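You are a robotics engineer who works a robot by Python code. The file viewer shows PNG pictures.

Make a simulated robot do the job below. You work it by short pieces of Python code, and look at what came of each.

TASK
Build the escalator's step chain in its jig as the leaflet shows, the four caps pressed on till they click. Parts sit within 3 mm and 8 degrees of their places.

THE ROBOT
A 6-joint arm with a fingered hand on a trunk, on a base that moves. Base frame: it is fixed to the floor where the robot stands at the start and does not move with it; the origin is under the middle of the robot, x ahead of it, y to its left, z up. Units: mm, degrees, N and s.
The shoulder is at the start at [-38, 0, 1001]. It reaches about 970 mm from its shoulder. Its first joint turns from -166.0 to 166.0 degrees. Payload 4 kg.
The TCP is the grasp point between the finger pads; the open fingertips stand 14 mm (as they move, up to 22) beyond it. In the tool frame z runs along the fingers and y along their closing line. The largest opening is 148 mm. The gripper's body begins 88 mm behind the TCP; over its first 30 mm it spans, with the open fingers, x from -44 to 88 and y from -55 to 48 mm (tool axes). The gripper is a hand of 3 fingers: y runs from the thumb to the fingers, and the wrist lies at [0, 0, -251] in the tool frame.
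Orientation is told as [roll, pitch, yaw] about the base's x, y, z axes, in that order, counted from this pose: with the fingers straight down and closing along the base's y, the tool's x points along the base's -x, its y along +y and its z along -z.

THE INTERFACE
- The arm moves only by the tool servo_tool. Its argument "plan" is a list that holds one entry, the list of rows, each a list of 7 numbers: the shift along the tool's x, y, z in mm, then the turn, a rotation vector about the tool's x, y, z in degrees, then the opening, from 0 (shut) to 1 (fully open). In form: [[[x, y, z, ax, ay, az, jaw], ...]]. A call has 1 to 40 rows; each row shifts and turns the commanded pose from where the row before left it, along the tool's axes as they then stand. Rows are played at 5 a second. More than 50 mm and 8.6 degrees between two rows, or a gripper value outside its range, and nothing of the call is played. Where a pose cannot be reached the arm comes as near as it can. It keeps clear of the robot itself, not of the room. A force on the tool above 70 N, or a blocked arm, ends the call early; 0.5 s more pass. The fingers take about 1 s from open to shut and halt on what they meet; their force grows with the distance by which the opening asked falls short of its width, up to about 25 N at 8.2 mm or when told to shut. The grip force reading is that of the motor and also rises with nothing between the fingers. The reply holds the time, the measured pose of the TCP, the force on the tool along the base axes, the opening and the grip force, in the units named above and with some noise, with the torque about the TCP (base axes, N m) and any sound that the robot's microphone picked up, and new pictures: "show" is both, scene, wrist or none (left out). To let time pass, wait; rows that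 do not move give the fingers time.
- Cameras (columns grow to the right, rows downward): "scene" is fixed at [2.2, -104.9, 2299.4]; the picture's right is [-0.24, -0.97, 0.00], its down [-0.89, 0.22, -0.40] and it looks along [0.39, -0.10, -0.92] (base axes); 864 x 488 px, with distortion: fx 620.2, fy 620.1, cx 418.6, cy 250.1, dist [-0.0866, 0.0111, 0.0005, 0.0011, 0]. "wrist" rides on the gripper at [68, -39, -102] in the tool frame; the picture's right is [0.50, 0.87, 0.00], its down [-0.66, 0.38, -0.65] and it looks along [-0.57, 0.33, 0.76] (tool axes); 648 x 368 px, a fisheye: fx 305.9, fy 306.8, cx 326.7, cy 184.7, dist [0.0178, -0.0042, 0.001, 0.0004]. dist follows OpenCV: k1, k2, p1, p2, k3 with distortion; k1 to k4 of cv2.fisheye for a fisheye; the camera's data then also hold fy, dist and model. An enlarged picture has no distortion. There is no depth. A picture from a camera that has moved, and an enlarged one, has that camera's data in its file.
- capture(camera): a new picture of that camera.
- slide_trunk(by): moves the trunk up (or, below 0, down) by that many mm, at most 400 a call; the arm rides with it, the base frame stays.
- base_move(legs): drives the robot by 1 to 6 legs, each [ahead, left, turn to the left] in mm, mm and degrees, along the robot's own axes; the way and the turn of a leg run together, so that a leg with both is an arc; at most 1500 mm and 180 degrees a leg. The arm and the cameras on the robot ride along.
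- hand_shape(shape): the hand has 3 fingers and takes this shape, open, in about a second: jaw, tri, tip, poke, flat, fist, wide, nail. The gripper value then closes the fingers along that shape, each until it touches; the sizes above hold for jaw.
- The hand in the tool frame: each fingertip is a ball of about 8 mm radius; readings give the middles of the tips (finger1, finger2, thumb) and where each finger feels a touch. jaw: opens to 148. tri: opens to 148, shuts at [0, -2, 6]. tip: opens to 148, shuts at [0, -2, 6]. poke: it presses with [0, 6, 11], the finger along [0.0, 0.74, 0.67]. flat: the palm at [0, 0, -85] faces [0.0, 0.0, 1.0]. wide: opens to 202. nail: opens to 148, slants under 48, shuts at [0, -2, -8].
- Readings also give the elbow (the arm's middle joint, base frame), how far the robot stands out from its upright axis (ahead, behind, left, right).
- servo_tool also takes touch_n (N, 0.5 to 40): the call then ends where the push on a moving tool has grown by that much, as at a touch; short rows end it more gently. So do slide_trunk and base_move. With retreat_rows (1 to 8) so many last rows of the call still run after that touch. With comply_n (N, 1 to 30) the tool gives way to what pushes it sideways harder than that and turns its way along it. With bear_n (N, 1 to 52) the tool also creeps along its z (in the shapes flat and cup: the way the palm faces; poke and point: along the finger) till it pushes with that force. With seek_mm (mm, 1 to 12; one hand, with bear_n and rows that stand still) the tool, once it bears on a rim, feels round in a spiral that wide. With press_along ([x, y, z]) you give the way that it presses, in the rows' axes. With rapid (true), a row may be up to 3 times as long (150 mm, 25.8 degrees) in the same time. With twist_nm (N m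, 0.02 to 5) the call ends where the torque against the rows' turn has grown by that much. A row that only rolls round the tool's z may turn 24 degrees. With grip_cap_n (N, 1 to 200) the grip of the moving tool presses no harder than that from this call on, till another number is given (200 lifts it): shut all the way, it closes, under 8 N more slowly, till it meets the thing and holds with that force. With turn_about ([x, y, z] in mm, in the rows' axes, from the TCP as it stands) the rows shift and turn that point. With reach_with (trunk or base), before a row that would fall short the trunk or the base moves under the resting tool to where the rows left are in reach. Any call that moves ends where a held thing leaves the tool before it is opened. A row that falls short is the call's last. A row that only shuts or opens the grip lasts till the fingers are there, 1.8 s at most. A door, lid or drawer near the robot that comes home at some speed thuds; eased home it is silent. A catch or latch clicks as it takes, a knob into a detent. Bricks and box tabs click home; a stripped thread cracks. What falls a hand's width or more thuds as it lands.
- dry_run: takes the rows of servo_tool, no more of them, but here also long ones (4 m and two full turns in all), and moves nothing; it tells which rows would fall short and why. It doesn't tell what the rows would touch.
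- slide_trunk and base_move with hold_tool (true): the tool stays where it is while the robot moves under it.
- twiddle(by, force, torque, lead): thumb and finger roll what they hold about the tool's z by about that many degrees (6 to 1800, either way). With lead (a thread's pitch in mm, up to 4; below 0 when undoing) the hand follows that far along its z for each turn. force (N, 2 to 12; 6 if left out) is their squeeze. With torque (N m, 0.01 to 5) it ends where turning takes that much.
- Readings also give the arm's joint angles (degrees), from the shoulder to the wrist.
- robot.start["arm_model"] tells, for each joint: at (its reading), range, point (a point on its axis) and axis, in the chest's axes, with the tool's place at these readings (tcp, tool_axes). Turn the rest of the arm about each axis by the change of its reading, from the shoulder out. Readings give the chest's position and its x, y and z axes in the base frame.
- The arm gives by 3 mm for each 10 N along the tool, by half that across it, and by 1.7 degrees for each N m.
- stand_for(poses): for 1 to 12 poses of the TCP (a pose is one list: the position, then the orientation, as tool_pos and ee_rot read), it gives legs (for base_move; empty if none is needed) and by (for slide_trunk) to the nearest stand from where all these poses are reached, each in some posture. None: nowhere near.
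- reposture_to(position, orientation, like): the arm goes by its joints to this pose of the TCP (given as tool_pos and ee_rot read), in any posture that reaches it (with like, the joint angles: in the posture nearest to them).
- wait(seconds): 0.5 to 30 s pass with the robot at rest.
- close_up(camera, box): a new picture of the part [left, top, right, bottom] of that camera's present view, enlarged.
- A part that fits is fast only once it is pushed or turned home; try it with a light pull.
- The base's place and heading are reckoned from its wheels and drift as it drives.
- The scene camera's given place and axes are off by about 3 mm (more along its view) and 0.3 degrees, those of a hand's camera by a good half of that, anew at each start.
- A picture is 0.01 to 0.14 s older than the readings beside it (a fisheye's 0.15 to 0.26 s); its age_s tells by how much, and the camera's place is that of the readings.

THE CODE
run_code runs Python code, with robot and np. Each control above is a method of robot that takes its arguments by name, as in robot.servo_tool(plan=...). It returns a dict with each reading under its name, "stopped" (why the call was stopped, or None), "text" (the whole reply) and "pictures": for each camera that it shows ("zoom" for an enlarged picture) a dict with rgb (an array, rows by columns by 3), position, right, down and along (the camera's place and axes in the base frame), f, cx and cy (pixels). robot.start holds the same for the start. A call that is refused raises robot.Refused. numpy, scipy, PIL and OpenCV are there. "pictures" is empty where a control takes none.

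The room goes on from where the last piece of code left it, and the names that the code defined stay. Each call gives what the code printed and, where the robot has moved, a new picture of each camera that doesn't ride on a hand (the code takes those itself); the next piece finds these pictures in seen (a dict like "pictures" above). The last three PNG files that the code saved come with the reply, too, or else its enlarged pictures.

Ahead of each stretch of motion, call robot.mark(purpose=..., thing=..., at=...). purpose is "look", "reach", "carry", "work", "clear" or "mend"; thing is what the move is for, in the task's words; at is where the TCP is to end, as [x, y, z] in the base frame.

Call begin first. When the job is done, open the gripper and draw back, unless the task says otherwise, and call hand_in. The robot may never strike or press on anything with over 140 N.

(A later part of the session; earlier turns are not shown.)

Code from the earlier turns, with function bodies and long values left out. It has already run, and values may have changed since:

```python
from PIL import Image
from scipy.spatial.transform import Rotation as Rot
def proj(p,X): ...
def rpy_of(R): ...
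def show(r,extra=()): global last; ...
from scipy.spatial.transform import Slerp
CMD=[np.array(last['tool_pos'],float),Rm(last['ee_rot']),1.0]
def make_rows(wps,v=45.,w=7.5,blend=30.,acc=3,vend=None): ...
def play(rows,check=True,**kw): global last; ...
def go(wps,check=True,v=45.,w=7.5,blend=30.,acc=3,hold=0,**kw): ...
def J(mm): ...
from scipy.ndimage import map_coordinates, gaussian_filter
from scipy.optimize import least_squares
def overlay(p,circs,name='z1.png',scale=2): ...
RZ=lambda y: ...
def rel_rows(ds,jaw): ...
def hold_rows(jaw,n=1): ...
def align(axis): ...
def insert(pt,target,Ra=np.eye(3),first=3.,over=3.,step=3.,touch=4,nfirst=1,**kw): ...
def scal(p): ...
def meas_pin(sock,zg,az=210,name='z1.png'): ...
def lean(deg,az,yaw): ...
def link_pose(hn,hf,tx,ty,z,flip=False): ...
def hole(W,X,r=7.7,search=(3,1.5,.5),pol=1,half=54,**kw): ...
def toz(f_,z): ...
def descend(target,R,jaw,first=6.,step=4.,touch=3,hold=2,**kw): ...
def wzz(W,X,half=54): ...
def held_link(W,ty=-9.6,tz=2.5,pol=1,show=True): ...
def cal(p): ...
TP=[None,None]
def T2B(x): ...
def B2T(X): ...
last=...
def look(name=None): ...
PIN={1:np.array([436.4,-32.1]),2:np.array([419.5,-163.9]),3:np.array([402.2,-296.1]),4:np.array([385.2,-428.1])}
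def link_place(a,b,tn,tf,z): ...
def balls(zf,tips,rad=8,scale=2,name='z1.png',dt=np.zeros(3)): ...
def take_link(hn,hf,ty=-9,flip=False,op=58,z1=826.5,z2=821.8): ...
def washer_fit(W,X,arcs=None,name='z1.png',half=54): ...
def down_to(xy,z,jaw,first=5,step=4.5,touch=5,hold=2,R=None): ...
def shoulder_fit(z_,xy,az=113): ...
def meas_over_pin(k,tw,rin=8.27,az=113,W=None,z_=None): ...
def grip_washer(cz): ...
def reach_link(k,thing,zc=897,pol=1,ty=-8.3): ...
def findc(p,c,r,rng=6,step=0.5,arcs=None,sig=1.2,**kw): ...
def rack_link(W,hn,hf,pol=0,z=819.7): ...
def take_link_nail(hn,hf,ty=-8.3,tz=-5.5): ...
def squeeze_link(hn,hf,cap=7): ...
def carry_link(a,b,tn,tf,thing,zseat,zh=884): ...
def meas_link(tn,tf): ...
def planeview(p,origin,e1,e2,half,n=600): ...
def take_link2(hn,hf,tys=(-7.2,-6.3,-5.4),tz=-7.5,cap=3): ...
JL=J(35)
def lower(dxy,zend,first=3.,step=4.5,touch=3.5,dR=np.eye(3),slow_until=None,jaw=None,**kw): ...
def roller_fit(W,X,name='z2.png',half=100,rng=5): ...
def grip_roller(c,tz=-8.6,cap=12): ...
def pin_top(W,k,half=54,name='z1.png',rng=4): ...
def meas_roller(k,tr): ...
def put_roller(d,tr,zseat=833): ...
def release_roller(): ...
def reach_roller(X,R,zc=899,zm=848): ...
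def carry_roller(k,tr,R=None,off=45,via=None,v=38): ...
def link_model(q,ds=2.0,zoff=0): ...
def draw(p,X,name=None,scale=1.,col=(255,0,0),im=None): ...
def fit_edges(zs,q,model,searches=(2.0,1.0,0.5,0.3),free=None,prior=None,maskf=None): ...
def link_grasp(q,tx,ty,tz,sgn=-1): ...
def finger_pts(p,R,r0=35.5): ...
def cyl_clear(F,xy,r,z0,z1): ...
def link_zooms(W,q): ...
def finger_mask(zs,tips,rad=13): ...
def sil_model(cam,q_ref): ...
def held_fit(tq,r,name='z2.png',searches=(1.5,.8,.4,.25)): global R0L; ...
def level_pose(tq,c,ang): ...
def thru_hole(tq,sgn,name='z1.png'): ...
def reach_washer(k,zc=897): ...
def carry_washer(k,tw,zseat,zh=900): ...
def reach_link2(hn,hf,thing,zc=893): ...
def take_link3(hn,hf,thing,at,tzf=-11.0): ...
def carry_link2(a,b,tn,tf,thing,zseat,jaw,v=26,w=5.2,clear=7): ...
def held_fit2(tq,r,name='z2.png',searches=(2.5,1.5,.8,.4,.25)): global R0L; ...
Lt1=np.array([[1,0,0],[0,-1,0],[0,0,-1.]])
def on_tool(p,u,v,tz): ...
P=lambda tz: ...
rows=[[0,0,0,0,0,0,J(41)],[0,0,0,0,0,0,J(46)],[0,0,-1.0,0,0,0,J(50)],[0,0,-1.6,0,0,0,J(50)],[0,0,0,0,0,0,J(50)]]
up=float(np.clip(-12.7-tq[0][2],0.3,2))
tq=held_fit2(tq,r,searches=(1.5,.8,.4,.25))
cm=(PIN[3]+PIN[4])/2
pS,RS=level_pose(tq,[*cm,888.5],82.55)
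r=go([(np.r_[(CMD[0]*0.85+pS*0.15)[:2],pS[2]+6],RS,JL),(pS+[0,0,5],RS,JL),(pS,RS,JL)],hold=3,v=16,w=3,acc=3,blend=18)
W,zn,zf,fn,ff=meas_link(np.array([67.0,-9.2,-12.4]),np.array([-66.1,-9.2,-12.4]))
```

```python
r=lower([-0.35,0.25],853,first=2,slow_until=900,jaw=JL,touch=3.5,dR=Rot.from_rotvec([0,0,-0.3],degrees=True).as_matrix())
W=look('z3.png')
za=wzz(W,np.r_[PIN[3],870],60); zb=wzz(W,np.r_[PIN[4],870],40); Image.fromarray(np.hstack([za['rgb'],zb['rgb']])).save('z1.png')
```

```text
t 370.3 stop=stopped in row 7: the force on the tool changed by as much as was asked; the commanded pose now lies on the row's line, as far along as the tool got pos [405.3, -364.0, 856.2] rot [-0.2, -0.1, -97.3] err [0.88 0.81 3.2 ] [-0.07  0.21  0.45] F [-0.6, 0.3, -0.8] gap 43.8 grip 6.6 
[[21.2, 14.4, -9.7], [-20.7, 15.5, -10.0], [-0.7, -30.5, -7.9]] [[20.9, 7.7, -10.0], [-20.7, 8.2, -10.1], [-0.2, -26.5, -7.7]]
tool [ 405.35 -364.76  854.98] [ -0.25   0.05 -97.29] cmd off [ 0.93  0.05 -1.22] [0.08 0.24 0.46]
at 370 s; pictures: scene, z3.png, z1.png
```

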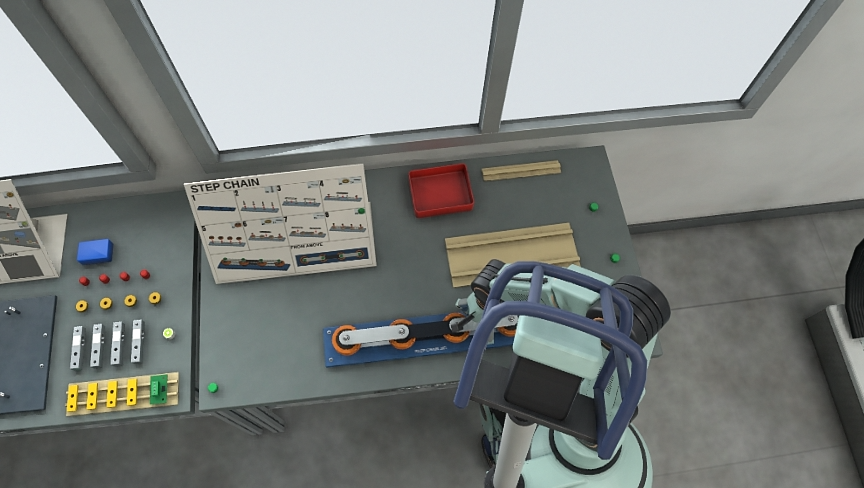

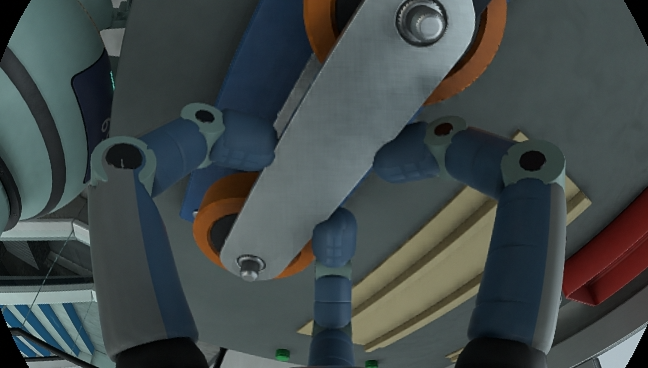

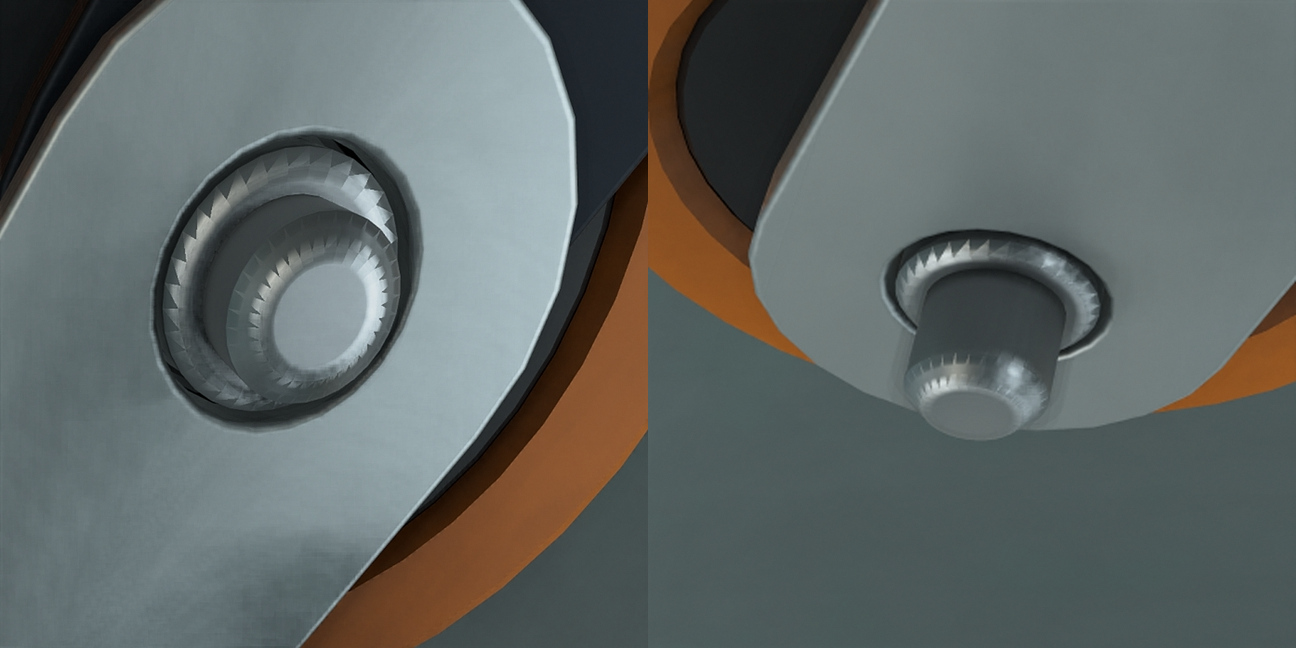

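```python
robot.mark(purpose='clear',thing='light link',at=[*CMD[0][:2],895])
r=play(hold_rows(J(56),2)); print(r['fingertips'],r.get('touch'))
CAP={'B':np.array([494.3,-760,817.]),'A':np.array([651.3,-757,817.])}
RCp=RZ(-97)
robot.mark(purpose='reach',thing='cap',at=[*CAP['B'][:2],816])
p0=CMD[0].copy(); t=CAP['B']; u=t-p0; u[2]=0; u/=np.linalg.norm(u)
r=go([([*p0[:2],899],CMD[1],J(56)),(np.r_[(p0+u*170)[:2],899],RCp,J(70)),([*t[:2],866],RCp,J(90)),([*t[:2],846],RCp,J(100))],hold=2,blend=18,w=8,v=42)
r=robot.hand_shape(shape='jaw'); show(r,['fingertips']); CMD[2]=1.0
W=look('z3.png'); z_=wzz(W,t-[0,0,5],40); f_=findc(z_,t,8.75,rng=8); print(f_['c'],B2T(f_['c']),2*f_['r'],f_['inl'])
c=f_['c']; overlay(z_,[(c,f_['r']),(c-[0,0,2],11,(0,255,255)),([c[0],c[1],801.8],11,(255,255,0))],'z1.png',1.4)
```

```text
t 371.7 stop=None pos [405.3, -364.0, 856.3] rot [-0.2, -0.1, -97.3] err [-0.05  0.76  1.32] [-0.07  0.21  0.45] F [-0.3, -0.4, 0.4] gap 55.8 grip 0.1 
[[31.3, 17.9, -4.2], [-31.0, 18.1, -4.1], [-0.1, -36.0, -4.1]] None
t 375.1 stop=None pos [497.5, -759.0, 847.2] rot [0.1, 0.0, -96.8] err [3.19 1.01 1.2 ] [-0.01 -0.1   0.2 ] F [-0.2, -0.2, 1.0] gap 98.8 grip 0.1 
t 376.0 stopped None pos [497.5, -758.9, 847.3] rot [0.1, 0.0, -96.8] F [0.0, 0.2, -0.8] gap 142.8 grip 0.0
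fingertips [[71.1, 41.1, 6.7], [-69.9, 41.1, 5.8], [0.5, -80.9, 6.1]]
tool [ 497.88 -759.94  846.93] [  0.01   0.07 -96.83] cmd off [3.57 0.07 0.93] [ 0.07 -0.02  0.17]
[ 492.9  -758.95  817.  ] [ 0.36 -5.07 29.93] 17.722444530987108 1.0
at 376 s; pictures: scene, z3.png, z1.png
```

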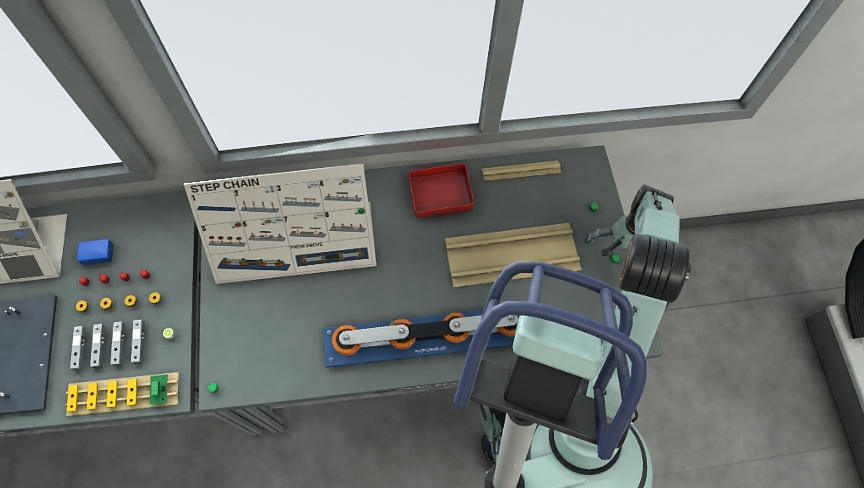

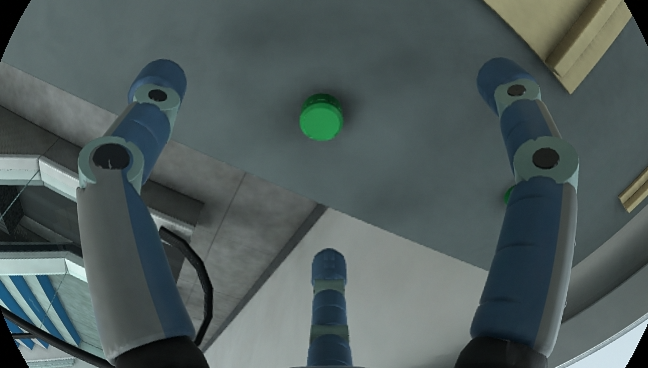

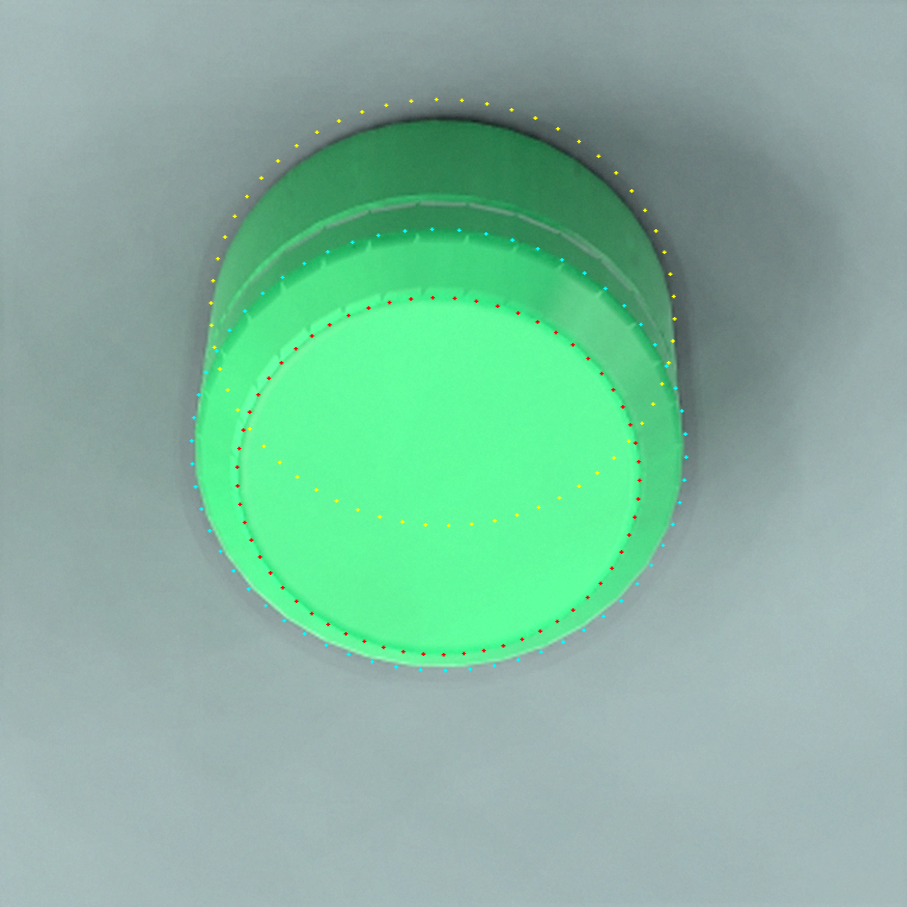

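```python
RT=8.97
def cap_fit(W,X,rng=3,name='z1.png',half=44):
    z_=wzz(W,np.array(X)-[0,0,4],half); f_=findc(z_,X,RT,rng=rng)
    hc=z_['position'][2]-f_['c'][2]; c=toz(f_,z_['position'][2]-hc*RT/f_['r'])
    print('cap',f_['c'],B2T(f_['c']),round(2*f_['r'],2),round(f_['inl'],2),'by size',c,B2T(c))
    overlay(z_,[(c,RT),(c-[0,0,2],11,(0,255,255)),(c-[0,0,13.6],11,(255,255,0))],name,1.0); return c,f_,z_
JC=J(8)
def grip_cap(c,j0,tz=-0.1,cap=9):
    d=TP[1]@(B2T(c)-np.array([-0.2,-0.5,tz])); p0=CMD[0].copy()
    rows=make_rows([(p0+[d[0],d[1],d[2]+12],CMD[1],J(min(j0,52))),(p0+d,CMD[1],J(34))],v=(7 if j0>100 else 12),blend=5,acc=2)+hold_rows(J(30),1)+hold_rows(JC,3)
    r=play(rows,grip_cap_n=cap); print(r['fingertips'],r.get('touch'),r.get('mean force'))
    W=look('z3.png'); c,f_,z_=cap_fit(W,T2B([-0.2,-0.5,tz]),name='z2.png'); return B2T(c),r
cB=toz(f_,815.6); print(cB)
tc,r=grip_cap(cB,148)
```

```text
[ 493.19 -759.7   815.6 ]
t 379.4 stop=None pos [492.0, -758.2, 814.7] rot [0.1, 0.0, -96.8] err [-1.7   1.37 -0.8 ] [-0.01 -0.1   0.2 ] F [-0.1, 0.4, 0.2] gap 28.2 grip 8.7 
[[11.4, 5.9, 2.7], [-11.0, 6.4, 3.6], [0.8, -23.4, 4.3]] [[8.4, 2.5, 2.8], [-7.1, 2.6, 4.5], [0.7, -16.6, 3.7]] [-0.13, 0.25, 0.12]
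tool [ 492.02 -758.35  814.95] [  0.08   0.   -96.79] cmd off [-1.68  1.22 -0.55] [-0.01 -0.08  0.21]
cap [ 488.34 -759.59  815.05] [-1.67 -3.51 -0.1 ] 17.83 0.88 by size [ 488.49 -760.02  814.45] [-2.07 -3.31  0.5 ]
at 379 s; pictures: scene, z3.png, z2.png
```

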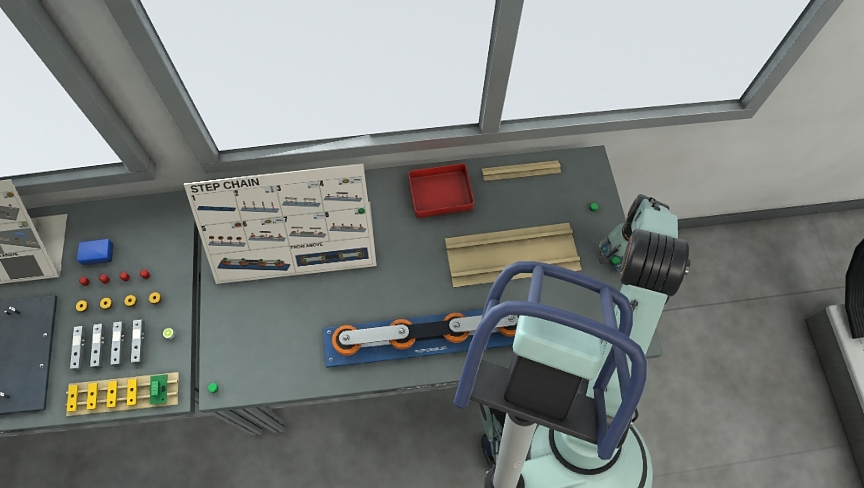

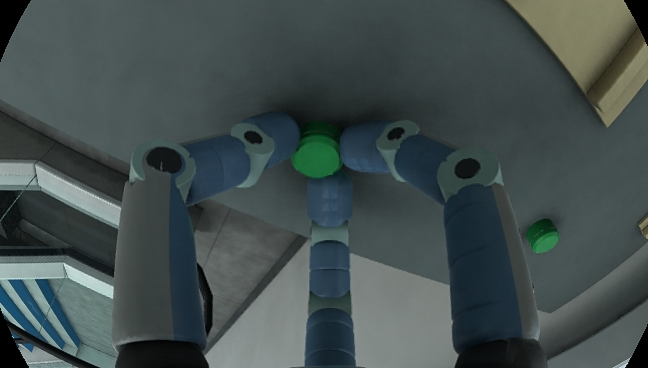

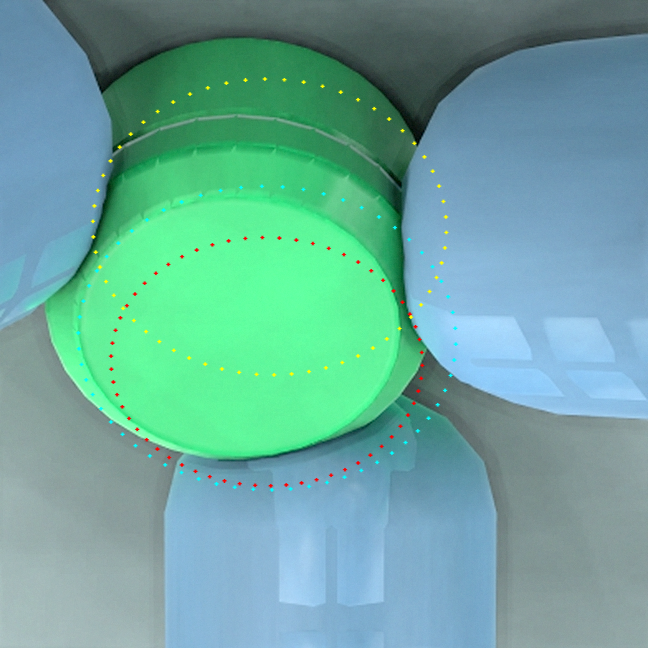

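```python
HC=13.6
def cap_model_for(cam,q_ref):
    az=np.degrees(np.arctan2(*(cam-q_ref[:3])[1::-1])); P=[];N=[]
    for r_,z_,span,st in ((RT,0,180,8),(11,-2,50,6),(11,-HC,50,4)):
        for a in np.radians(np.arange(az-span,az+span,st)):
            P.append([r_*np.cos(a),r_*np.sin(a),z_]); N.append([np.cos(a),np.sin(a),0])
    P=np.array(P);N=np.array(N)
    def m(q):
        R=Rot.from_rotvec([q[3],q[4],0],degrees=True).as_matrix(); return P@R.T+q[:3],N@R.T,R
    return m
def cap_pose(W,X,name='z2.png',rng=7,half=44):
    z_=wzz(W,np.array(X)-[0,0,4],half); f_=findc(z_,X,RT,rng=rng); z_=wzz(W,f_['c']-[0,0,4],half)
    q=np.r_[f_['c'],0,0,0]; m=cap_model_for(z_['position'],q)
    import io,contextlib
    q=fit_edges([z_],q,m,searches=(1.0,.6,.35,.25),prior=lambda q:np.array([q[5],q[3]*0.01,q[4]*0.01]))
    draw(z_,m(q)[0],name); print('cap top',q[:3],B2T(q[:3]),'tilt',q[3:5]); return q
def fit_edges(zs,q,model,searches=(2.0,1.0,0.5,0.3),prior=None,maskf=None,gmin=0.06):
    ims=[np.log(gaussian_filter(z['rgb'].astype(float),(1.0,1.0,0))+8) for z in zs]; q=np.array(q,float)
    for s in searches:
        P,N,Rq=model(q); obs=[]; t=np.linspace(-s,s,31)
        for k,(z,im) in enumerate(zip(zs,ims)):
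            X=P[:,None]+N[:,None]*t[None,:,None]; uv=proj(z,X.reshape(-1,3)).reshape(len(P),31,2)
            H,Wd=im.shape[:2]; ins=((uv[...,0]>2)&(uv[...,0]<Wd-3)&(uv[...,1]>2)&(uv[...,1]<H-3)).all(1)
            if maskf is not None: ins&=maskf(k,uv[:,15],P)
            prof=np.stack([map_coordinates(im[...,c],[uv[...,1].ravel(),uv[...,0].ravel()],order=1,mode='nearest') for c in range(3)],-1).reshape(len(P),31,3)
            G=np.linalg.norm(np.gradient(prof,axis=1),axis=2); j=np.argmax(G*np.exp(-.5*(t/(1.0*s))**2),1); g=G[np.arange(len(P)),j]/(2*s/30)
            ok=ins&(j>0)&(j<30)&(g>gmin); e=uv[np.arange(len(P)),j]
            T=np.cross(N,Rq[:,2]); tt=proj(z,P+T*0.3)-proj(z,P-T*0.3); nn=np.stack([-tt[:,1],tt[:,0]],1); sc_=np.linalg.norm(tt,axis=1)/0.6; nn/=np.linalg.norm(nn,axis=1)[:,None]
            obs.append((z,ok,e,nn,np.median(sc_[ok]) if ok.any() else 1))
        def f(qq):
            P_=model(qq)[0]; out=[((proj(z,P_)-e)*nn).sum(1)[ok]/s_ for z,ok,e,nn,s_ in obs]
            if prior is not None: out.append(prior(qq))
            return np.concatenate(out)
        q=least_squares(f,q,loss='cauchy',f_scale=max(0.1,s*0.2)).x
    rr=f(q); print('n',len(rr),'med',np.median(np.abs(rr)).round(3)); return q
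W=look(); qc=cap_pose(W,T2B([0.3,-5.8,-0.3]),rng=3)
zA_=wzz(W,CAP['A']-[0,0,6],30); fA=findc(zA_,[*CAP['A'][:2],815.5],RT,rng=9); print('A',fA['c'],2*fA['r'])
```

```text
tool [ 492.02 -758.35  814.95] [  0.08   0.   -96.79] cmd off [0. 0. 0.] [-0.01 -0.08  0.21]
n 90 med 0.026
cap top [ 485.77 -757.31  816.11] [ 0.3  -6.33 -1.17] tilt [0.45 0.48]
A [ 652.04 -758.53  815.5 ] 17.919053343349418
at 379 s; pictures: z2.png
```

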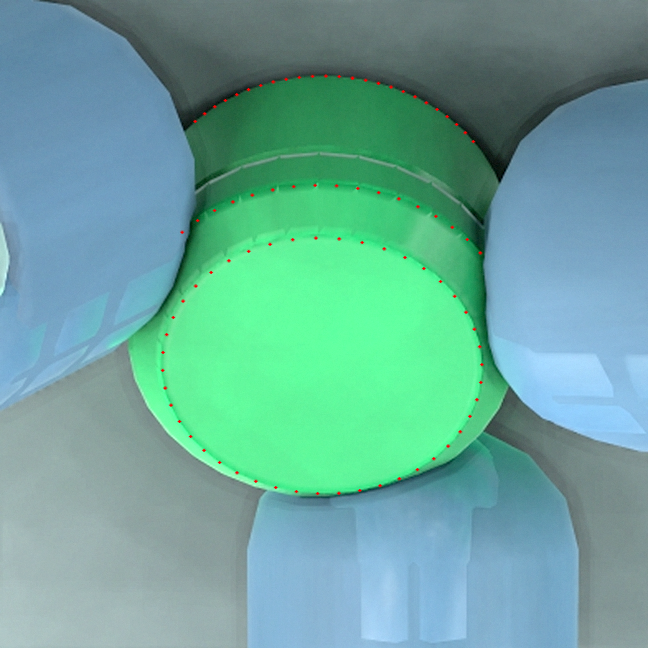

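```python
tc=B2T(qc[:3])
robot.mark(purpose='carry',thing='cap',at=[*PIN[4],882])
r=play(rel_rows([[0,0,2],[0,0,4],[0,0,2]],JC)+hold_rows(JC,2)); print(r['fingertips'],r.get('touch'))
W=look('z3.png'); qc=cap_pose(W,T2B(tc),rng=2.5); tc2=B2T(qc[:3])
assert np.linalg.norm(tc2-tc)<1.2 and np.hypot(*qc[3:5])<4
def carry_cap(k,tc,R=None,hov=21,v=36):
    R=CMD[1] if R is None else R
    tgt=np.r_[PIN[k],877.4+hov+HC]-R@tc
    p0=CMD[0].copy(); u=tgt-p0; u[2]=0; L=np.linalg.norm(u); u/=L; S_=Slerp([0,1],Rot.from_matrix([CMD[1],R]))
    r=go([(np.r_[(p0+u*L*0.3)[:2],tgt[2]+2],S_([0.3]).as_matrix()[0],JC),(tgt+[0,0,10]-u*12,R,JC),(tgt,R,JC)],hold=3,v=v,blend=25,acc=4,w=7)
    print(r['fingertips'],r.get('touch')); assert not r['stopped']; return r
tc=tc2; r=carry_cap(4,tc)
W=look('z3.png'); qc=cap_pose(W,T2B(tc),rng=2.5)
zp=wzz(W,np.r_[PIN[4],870],70); sh=shoulder_fit(zp,PIN[4],113); c=sh['c']; print('pin',c,sh['inl'],'offset',c[:2]-qc[:2])
overlay(zp,[(c,6.77,(0,255,0)),(c+[0,0,8.83],3.1,(0,255,255)),(c+[0,0,6.9],4.7,(0,255,255)),(c-[0,0,0.3],17,(255,0,0))],'z1.png',1.4)
```

```text
t 380.7 stop=None pos [492.6, -758.9, 821.9] rot [0.1, 0.0, -96.8] err [ 0.58 -0.55 -1.05] [-0.01 -0.1   0.2 ] F [0.0, -0.3, -0.4] gap 28.2 grip 8.8 
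[[11.4, 5.9, 2.7], [-11.0, 6.4, 3.6], [0.4, -22.8, 4.8]] [[8.4, 2.2, 2.8], [-6.4, 0.5, 2.8], [1.2, -16.9, 3.6]]
tool [ 491.83 -759.26  821.08] [  0.06   0.05 -96.77] cmd off [-0.19 -0.91 -1.87] [ 0.04 -0.07  0.23]
n 90 med 0.021
cap top [ 485.21 -758.33  822.17] [ 0.13 -6.68 -1.1 ] tilt [ 1.65 -0.54]
t 384.2 stop=None pos [391.2, -428.9, 912.8] rot [0.1, 0.0, -96.8] err [-3.01  0.64  1.9 ] [-0.01 -0.1   0.2 ] F [0.2, -0.8, 0.2] gap 27.8 grip 9.1 
[[11.4, 5.1, 4.4], [-10.7, 5.0, 2.3], [0.4, -22.8, 4.8]] [[8.6, 0.5, 3.5], [-7.3, 0.7, 4.0], [1.0, -18.6, 5.6]]
tool [ 390.26 -430.28  911.9 ] [  0.1    0.05 -96.8 ] cmd off [-3.95 -0.74  1.  ] [ 0.03 -0.1   0.2 ]
n 90 med 0.034
cap top [ 383.19 -428.78  912.92] [ 0.65 -7.2  -1.03] tilt [-0.09 -1.05]
pin [ 387.18 -429.19  868.57] 0.96 offset [ 3.99 -0.4 ]
at 384 s; pictures: scene, z3.png, z2.png, z1.png
```

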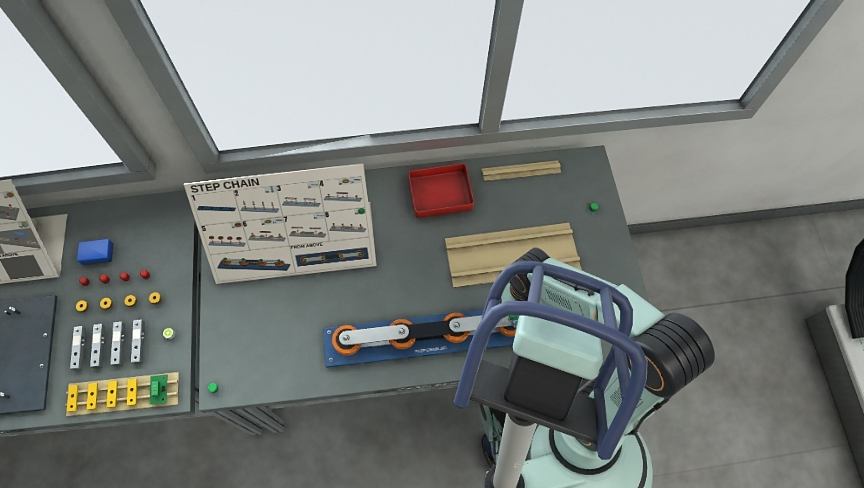

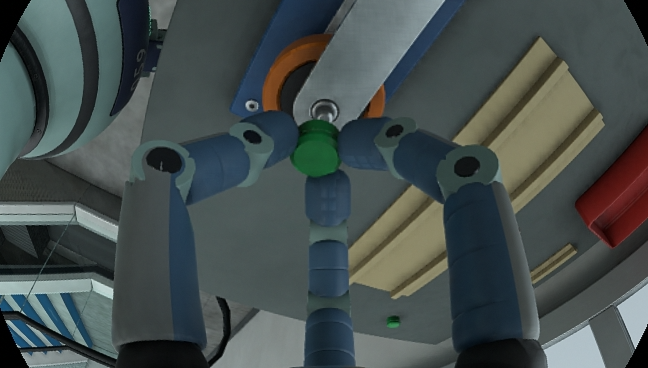

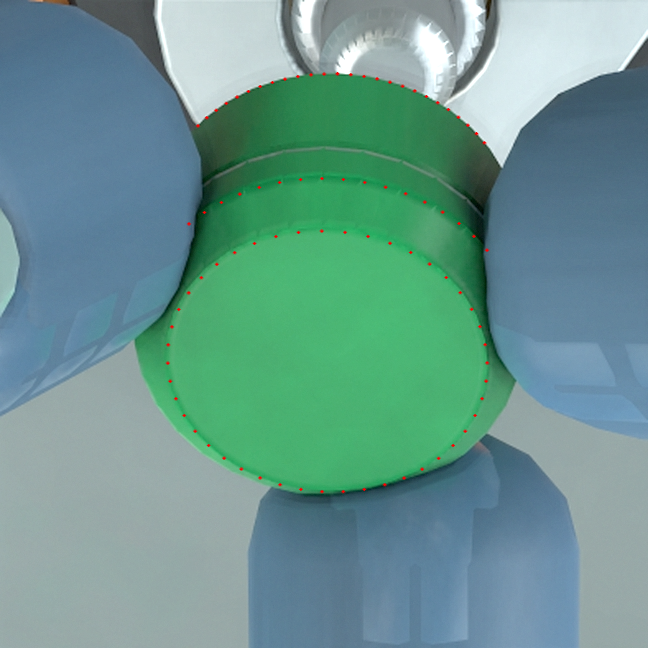

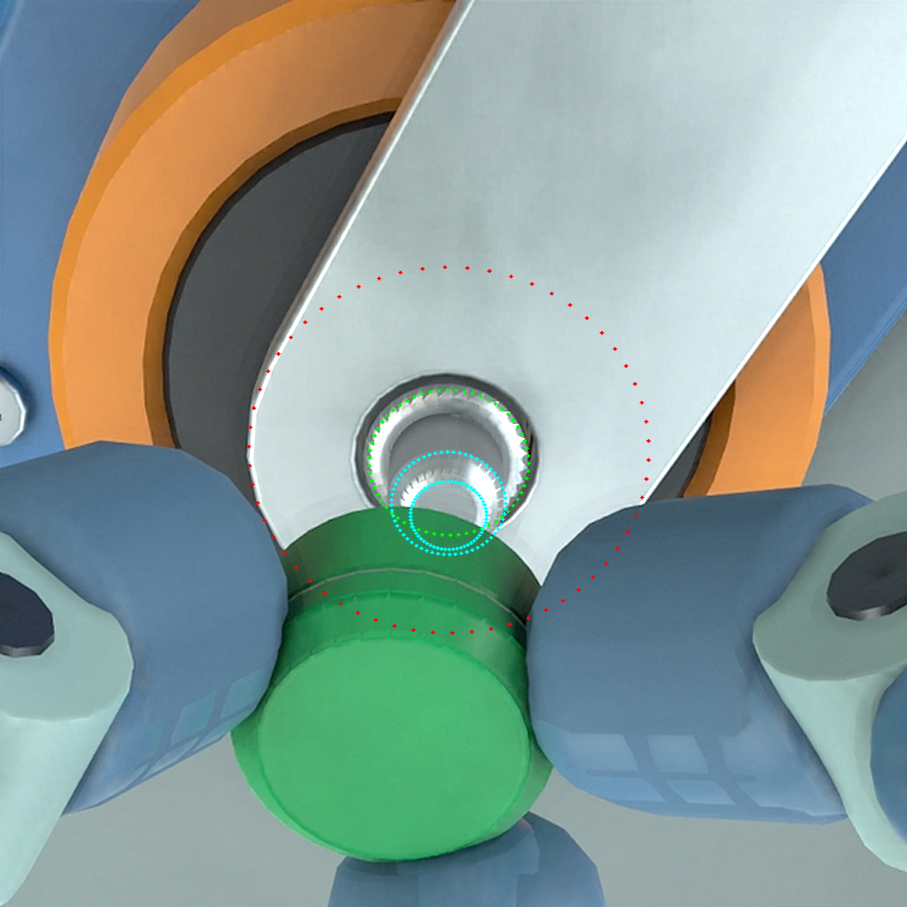

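```python
tc=B2T(qc[:3]); Wh=W; zph=zp; pin_h=c.copy()
zhome=868.8+HC+tc[2]; print('TCP z at tip touch',877.4+HC+tc[2],'home',zhome)
p0=CMD[0].copy(); dxy=c[:2]-qc[:2]
r=go([(p0+[dxy[0],dxy[1],-6],CMD[1],JC),(np.r_[p0[:2]+dxy,877.4+HC+tc[2]+5],CMD[1],JC)],v=7,acc=2,blend=3)
r=lower([0,0],zhome-3,first=2,step=2.5,slow_until=0,jaw=JC,touch=5)
W=look('z3.png'); qc=cap_pose(W,T2B(tc),rng=2.5); print('cap bottom z',qc[2]-HC)
zp=wzz(W,np.r_[PIN[4],872],70); Image.fromarray(zp['rgb']).save('z1.png')
```

```text
TCP z at tip touch 889.9712320145832 home 881.3712320145831
t 385.3 stop=None pos [397.2, -430.7, 895.8] rot [0.1, 0.0, -96.8] err [ 2.95 -0.02  0.83] [-0.01 -0.1   0.2 ] F [0.7, 0.7, 0.2] gap 27.8 grip 8.6 
t 387.3 stop=stopped in row 6: the force on the tool changed by as much as was asked; the commanded pose now lies on the row's line, as far along as the tool got pos [396.0, -429.6, 882.0] rot [0.0, 0.0, -96.7] err [1.75 1.08 3.63] [-0.  -0.   0.3] F [0.3, -1.3, 1.7] gap 28.1 grip 8.6 
[[11.8, 4.5, 2.6], [-10.7, 5.0, 2.3], [-0.5, -23.8, 5.2]] [[7.0, 0.5, 3.4], [-8.7, 0.0, 2.0], [1.1, -18.0, 5.0]]
tool [ 396.19 -430.43  882.41] [  0.02   0.09 -96.68] cmd off [1.94 0.26 0.41] [ 0.09 -0.03  0.32]
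n 89 med 0.03
cap top [ 388.51 -429.28  884.19] [ 0.25 -7.76 -1.79] tilt [0.04 0.24]
cap bottom z 870.5912559349925
at 387 s; pictures: scene, z3.png, z2.png, z1.png
```

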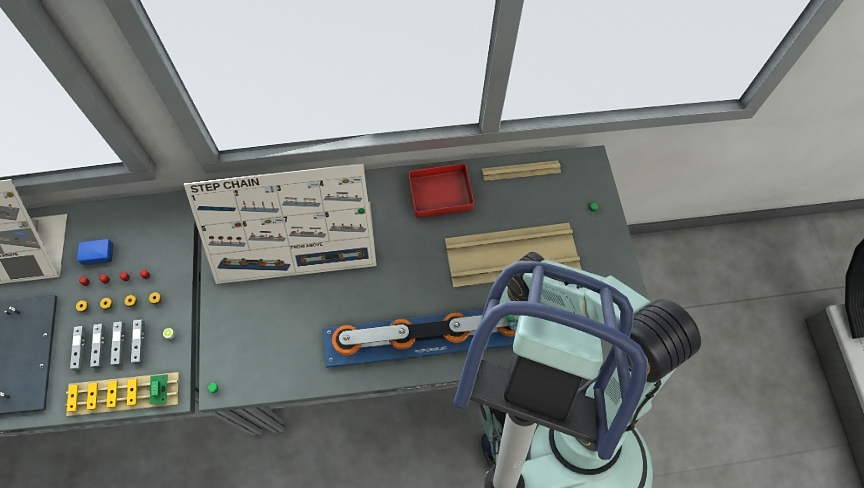

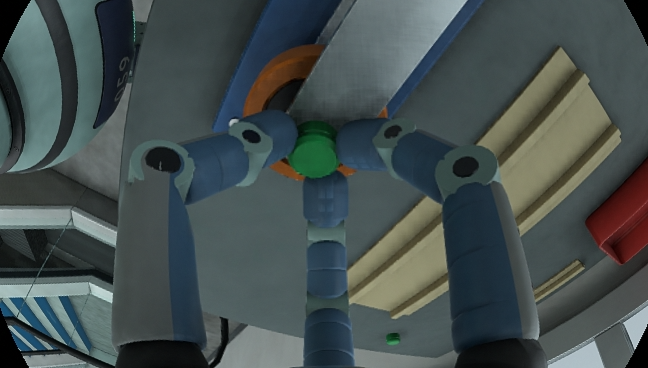

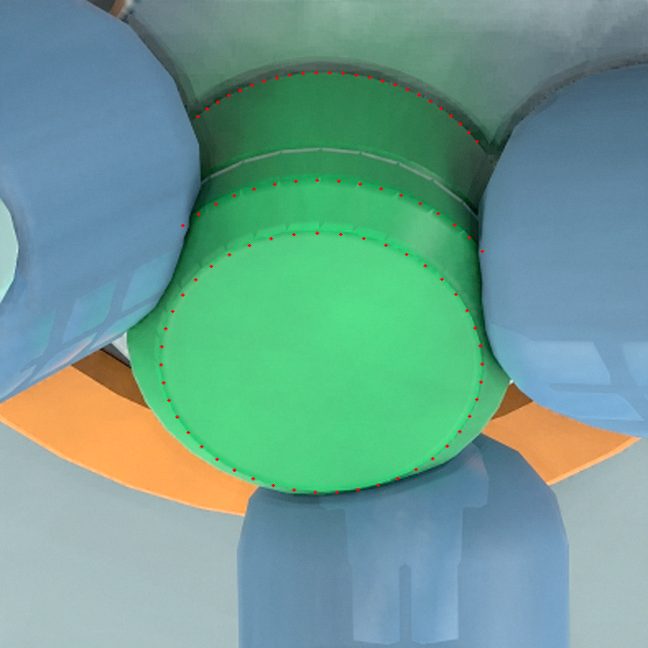

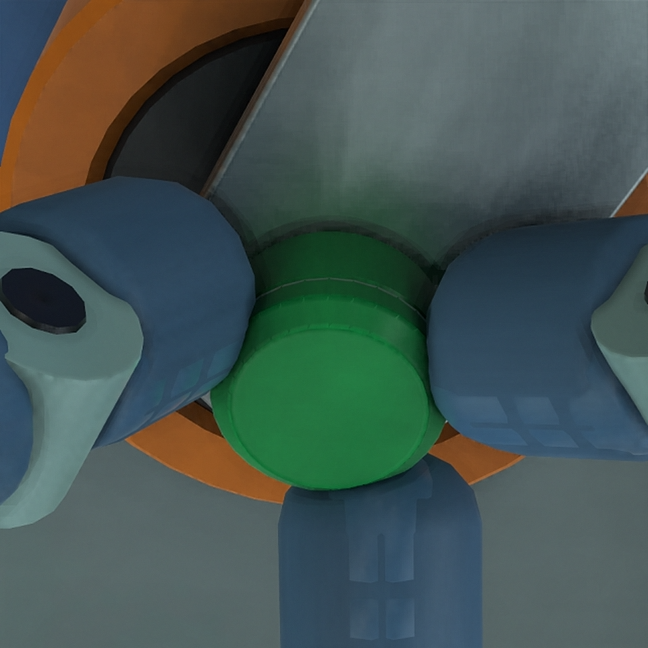

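```python
import inspect
W=look('z1.png')
z_=wzz(W,[*PIN[4],875],45)
from PIL import Image
Image.fromarray(z_['rgb']).save('z2.png')
print(last['fingertips'],last.get('touch'),last['force'])
```

```text
tool [ 396.19 -430.43  882.41] [  0.02   0.09 -96.68] cmd off [0. 0. 0.] [ 0.09 -0.03  0.32]
[[11.8, 4.5, 2.6], [-10.7, 5.0, 2.3], [-0.5, -23.8, 5.2]] [[7.0, 0.5, 3.4], [-8.7, 0.0, 2.0], [1.1, -18.0, 5.0]] [0.3, -1.3, 1.7]
at 387 s; pictures: z1.png, z2.png
```

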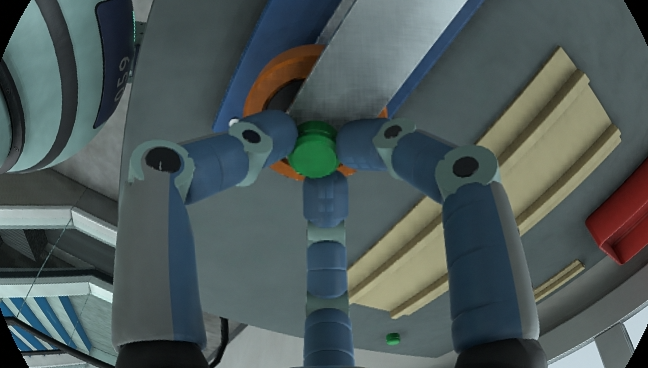

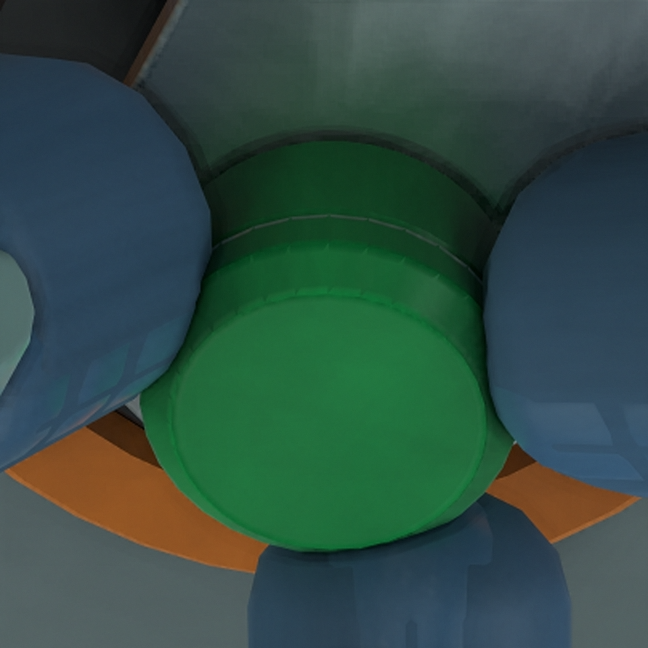

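```python
robot.mark(purpose="work", thing="green cap on pin 4, press till it clicks", at=[396.2,-430.4,880.0])
r=play(hold_rows(JC,8),check=False,grip_cap_n=18,bear_n=22)
print(r['text'])
W=look('z1.png')
z_=wzz(W,[*PIN[4],875],45)
Image.fromarray(z_['rgb']).save('z2.png')
```

```text
t 389.1 stop=None pos [394.8, -431.1, 877.1] rot [-0.3, 0.2, -96.8] err [-1.39 -0.67 -5.31] [0.23 0.27 0.2 ] F [-3.9, 0.1, 24.9] gap 29.8 grip 17.8 
time: 389.1
tool_pos: [394.8, -431.1, 877.1]
ee_rot: [-0.3, 0.2, -96.8]
force: [-3.9, 0.1, 24.9]
mean force: [-1.98, -1.85, 16.7]
wrist_torque: [0.07, 0.33, 0.01]
finger_gap: 29.8
grasp_force: 17.8
shape: jaw
fingertips: [[9.0, 5.8, 2.5], [-8.7, 4.5, 1.7], [0.2, -22.3, 2.7]]
touch: [[6.4, 1.3, 3.6], [-5.8, 2.2, 2.9], [0.0, -19.4, 5.7]]
joint angles: [-18.4, -8.6, 0.0, 139.0, -5.4, 39.1, 28.8]
elbow: [167.8, -520.0, 1372.9]
joints allow a turn about the tool's z of: [140.0, -200.0]
trunk travel left (down, up): [-150.0, 167.0]
robot x, y, heading: [148.0, -514.2, 0.0]
stands out: [306.0, 316.0, 358.0, 260.0]
chest position: [80.9, -513.3, 1006.6]
chest axes: [[0.9808, -0.0034, -0.195], [0.0035, 1.0, 0.0004], [0.195, -0.0011, 0.9808]]
tool [ 395.1  -430.53  877.84] [ -0.18   0.12 -96.87] cmd off [-1.09 -0.1  -4.57] [0.14 0.17 0.13]
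at 389 s; pictures: scene, z1.png, z2.png
```

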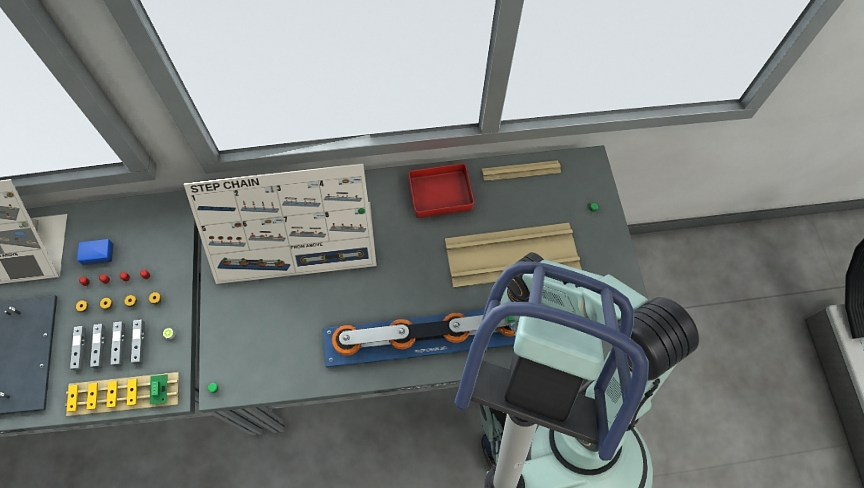

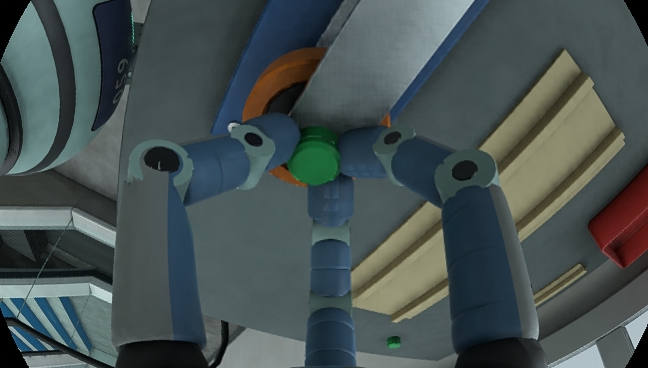

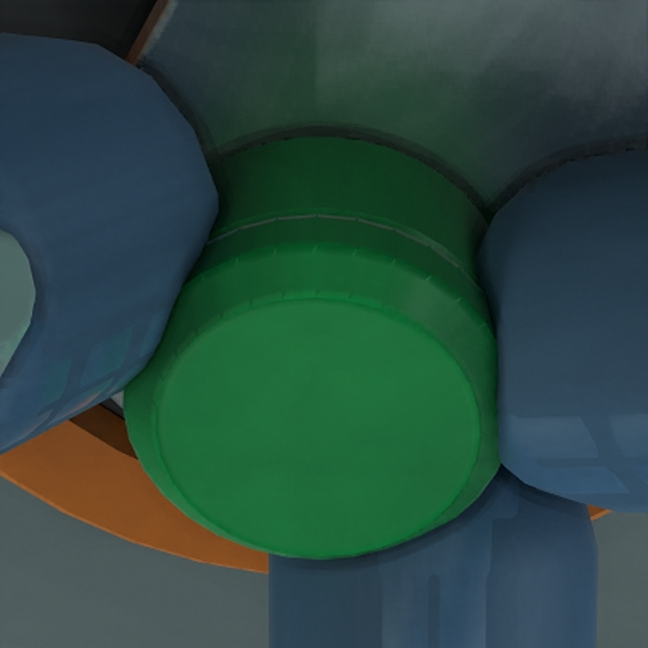

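```python
q=cap_pose(W,np.array([*PIN[4],883.5]),rng=7,half=50)
print(last.get('sound'))
```

```text
n 90 med 0.033
cap top [ 387.73 -429.23  884.3 ] [ 0.42 -7.49 -6.43] tilt [0.1  0.09]
None
at 389 s; pictures: z2.png
```

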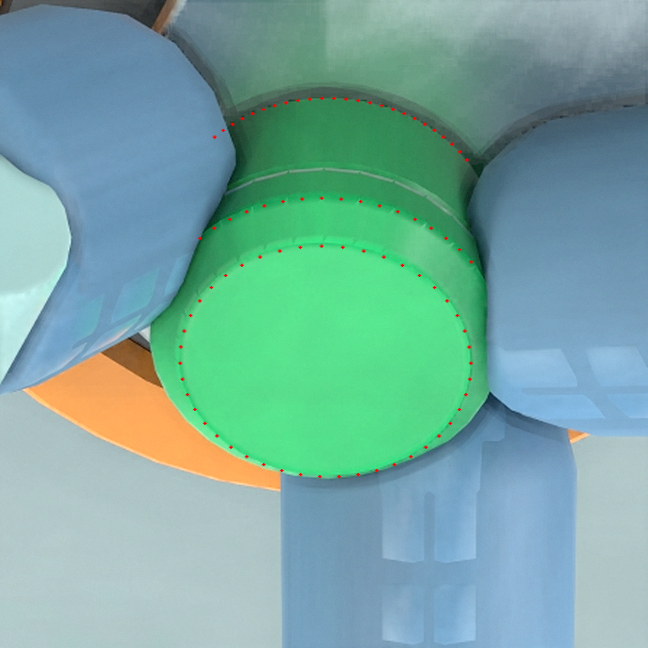

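```python
capB=q[:3].copy()
robot.mark(purpose="reach", thing="top of the green cap on pin 4", at=[float(capB[0]),float(capB[1]),905.])
d=capB-TP[0]; dx,dy=d[:2]
rows=rel_rows([[0,0,2]],J(46))+rel_rows([[dx*.3,dy*.3,8]],J(48))+rel_rows([[dx*.4,dy*.4,12]],J(48))+rel_rows([[dx*.3,dy*.3,10]],J(44))+rel_rows([[0,0,3]],J(22))+hold_rows(0.,3)
r=play(rows,check=False,grip_cap_n=15)
print(r['fingertips'],r.get('touch'))
W=look('z1.png')
q=cap_pose(W,capB,rng=4,half=50)
```

```text
t 392.2 stop=None pos [388.5, -429.4, 904.9] rot [-0.3, 0.2, -96.8] err [ 0.77 -0.17 -7.94] [0.23 0.27 0.2 ] F [0.3, 0.8, -1.0] gap 0.1 grip 15.4 
[[5.7, 3.2, 6.3], [-5.0, 3.9, 6.8], [-0.2, -5.8, 5.9]] None
tool [ 388.82 -429.88  905.7 ] [ -0.08   0.13 -96.77] cmd off [ 1.08 -0.65 -7.14] [0.14 0.06 0.23]
n 83 med 0.074
cap top [ 386.11 -424.99  885.48] [ 4.49 -3.24 20.23] tilt [ 1.95 -5.55]
at 392 s; pictures: scene, z1.png, z2.png
```

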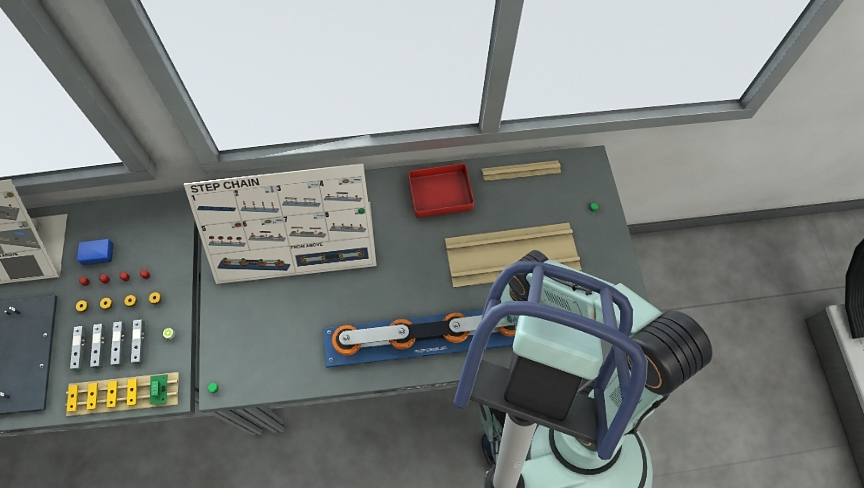

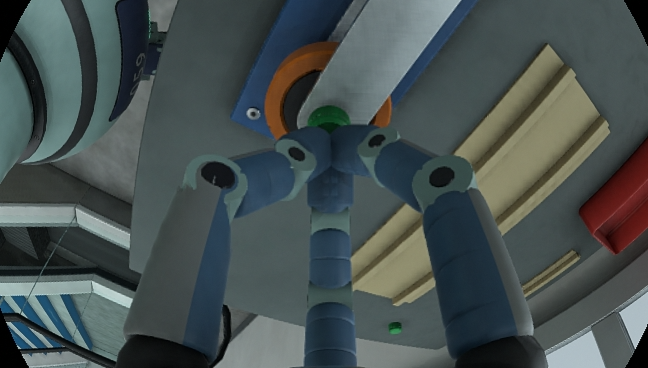

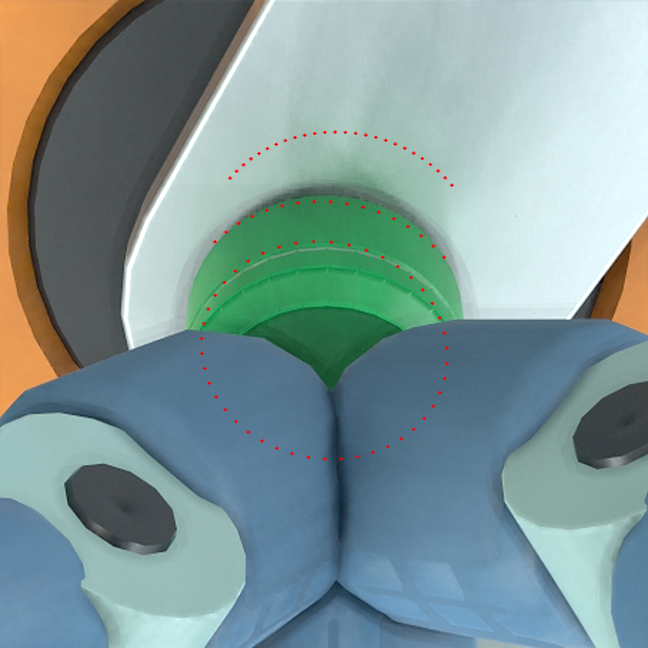

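```python
robot.mark(purpose="work", thing="green cap on pin 4, press till it clicks", at=[float(capB[0]),float(capB[1]),895.])
d=capB-TP[0]
rows=rel_rows([[d[0],d[1],0]],0.)+hold_rows(0.,9)
r=play(rows,check=False,grip_cap_n=25,bear_n=32)
print(r['text'])
W=look('z1.png')
z_=wzz(W,[*PIN[4],875],45)
Image.fromarray(z_['rgb']).save('z2.png')
```

```text
t 394.4 stop=None pos [388.6, -427.7, 896.4] rot [-0.1, 0.2, -96.8] err [ 0.87  1.53 -9.3 ] [0.21 0.08 0.2 ] F [-1.5, -1.4, 31.7] gap 0.1 grip 24.9 
time: 394.4
tool_pos: [388.6, -427.7, 896.4]
ee_rot: [-0.1, 0.2, -96.8]
force: [-1.5, -1.4, 31.7]
mean force: [-2.16, -1.06, 26.89]
wrist_torque: [-0.03, 0.11, -0.02]
finger_gap: 0.1
grasp_force: 24.9
shape: jaw
fingertips: [[5.0, 5.3, 5.4], [-4.8, 3.9, 4.5], [-0.3, -5.3, 4.8]]
joint angles: [-19.6, -11.9, 0.0, 138.6, -5.4, 42.7, 29.8]
elbow: [146.7, -529.0, 1375.3]
joints allow a turn about the tool's z of: [140.0, -200.0]
trunk travel left (down, up): [-150.0, 167.0]
robot x, y, heading: [148.0, -514.1, 0.0]
stands out: [298.0, 316.0, 358.0, 260.0]
chest position: [80.7, -515.3, 1006.6]
chest axes: [[0.9808, -0.0034, -0.195], [0.0036, 1.0, 0.0004], [0.1949, -0.0011, 0.9808]]
tool [ 388.05 -429.21  895.98] [ -0.11   0.21 -96.71] cmd off [ 0.32  0.02 -9.72] [0.22 0.08 0.29]
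at 394 s; pictures: scene, z1.png, z2.png
```

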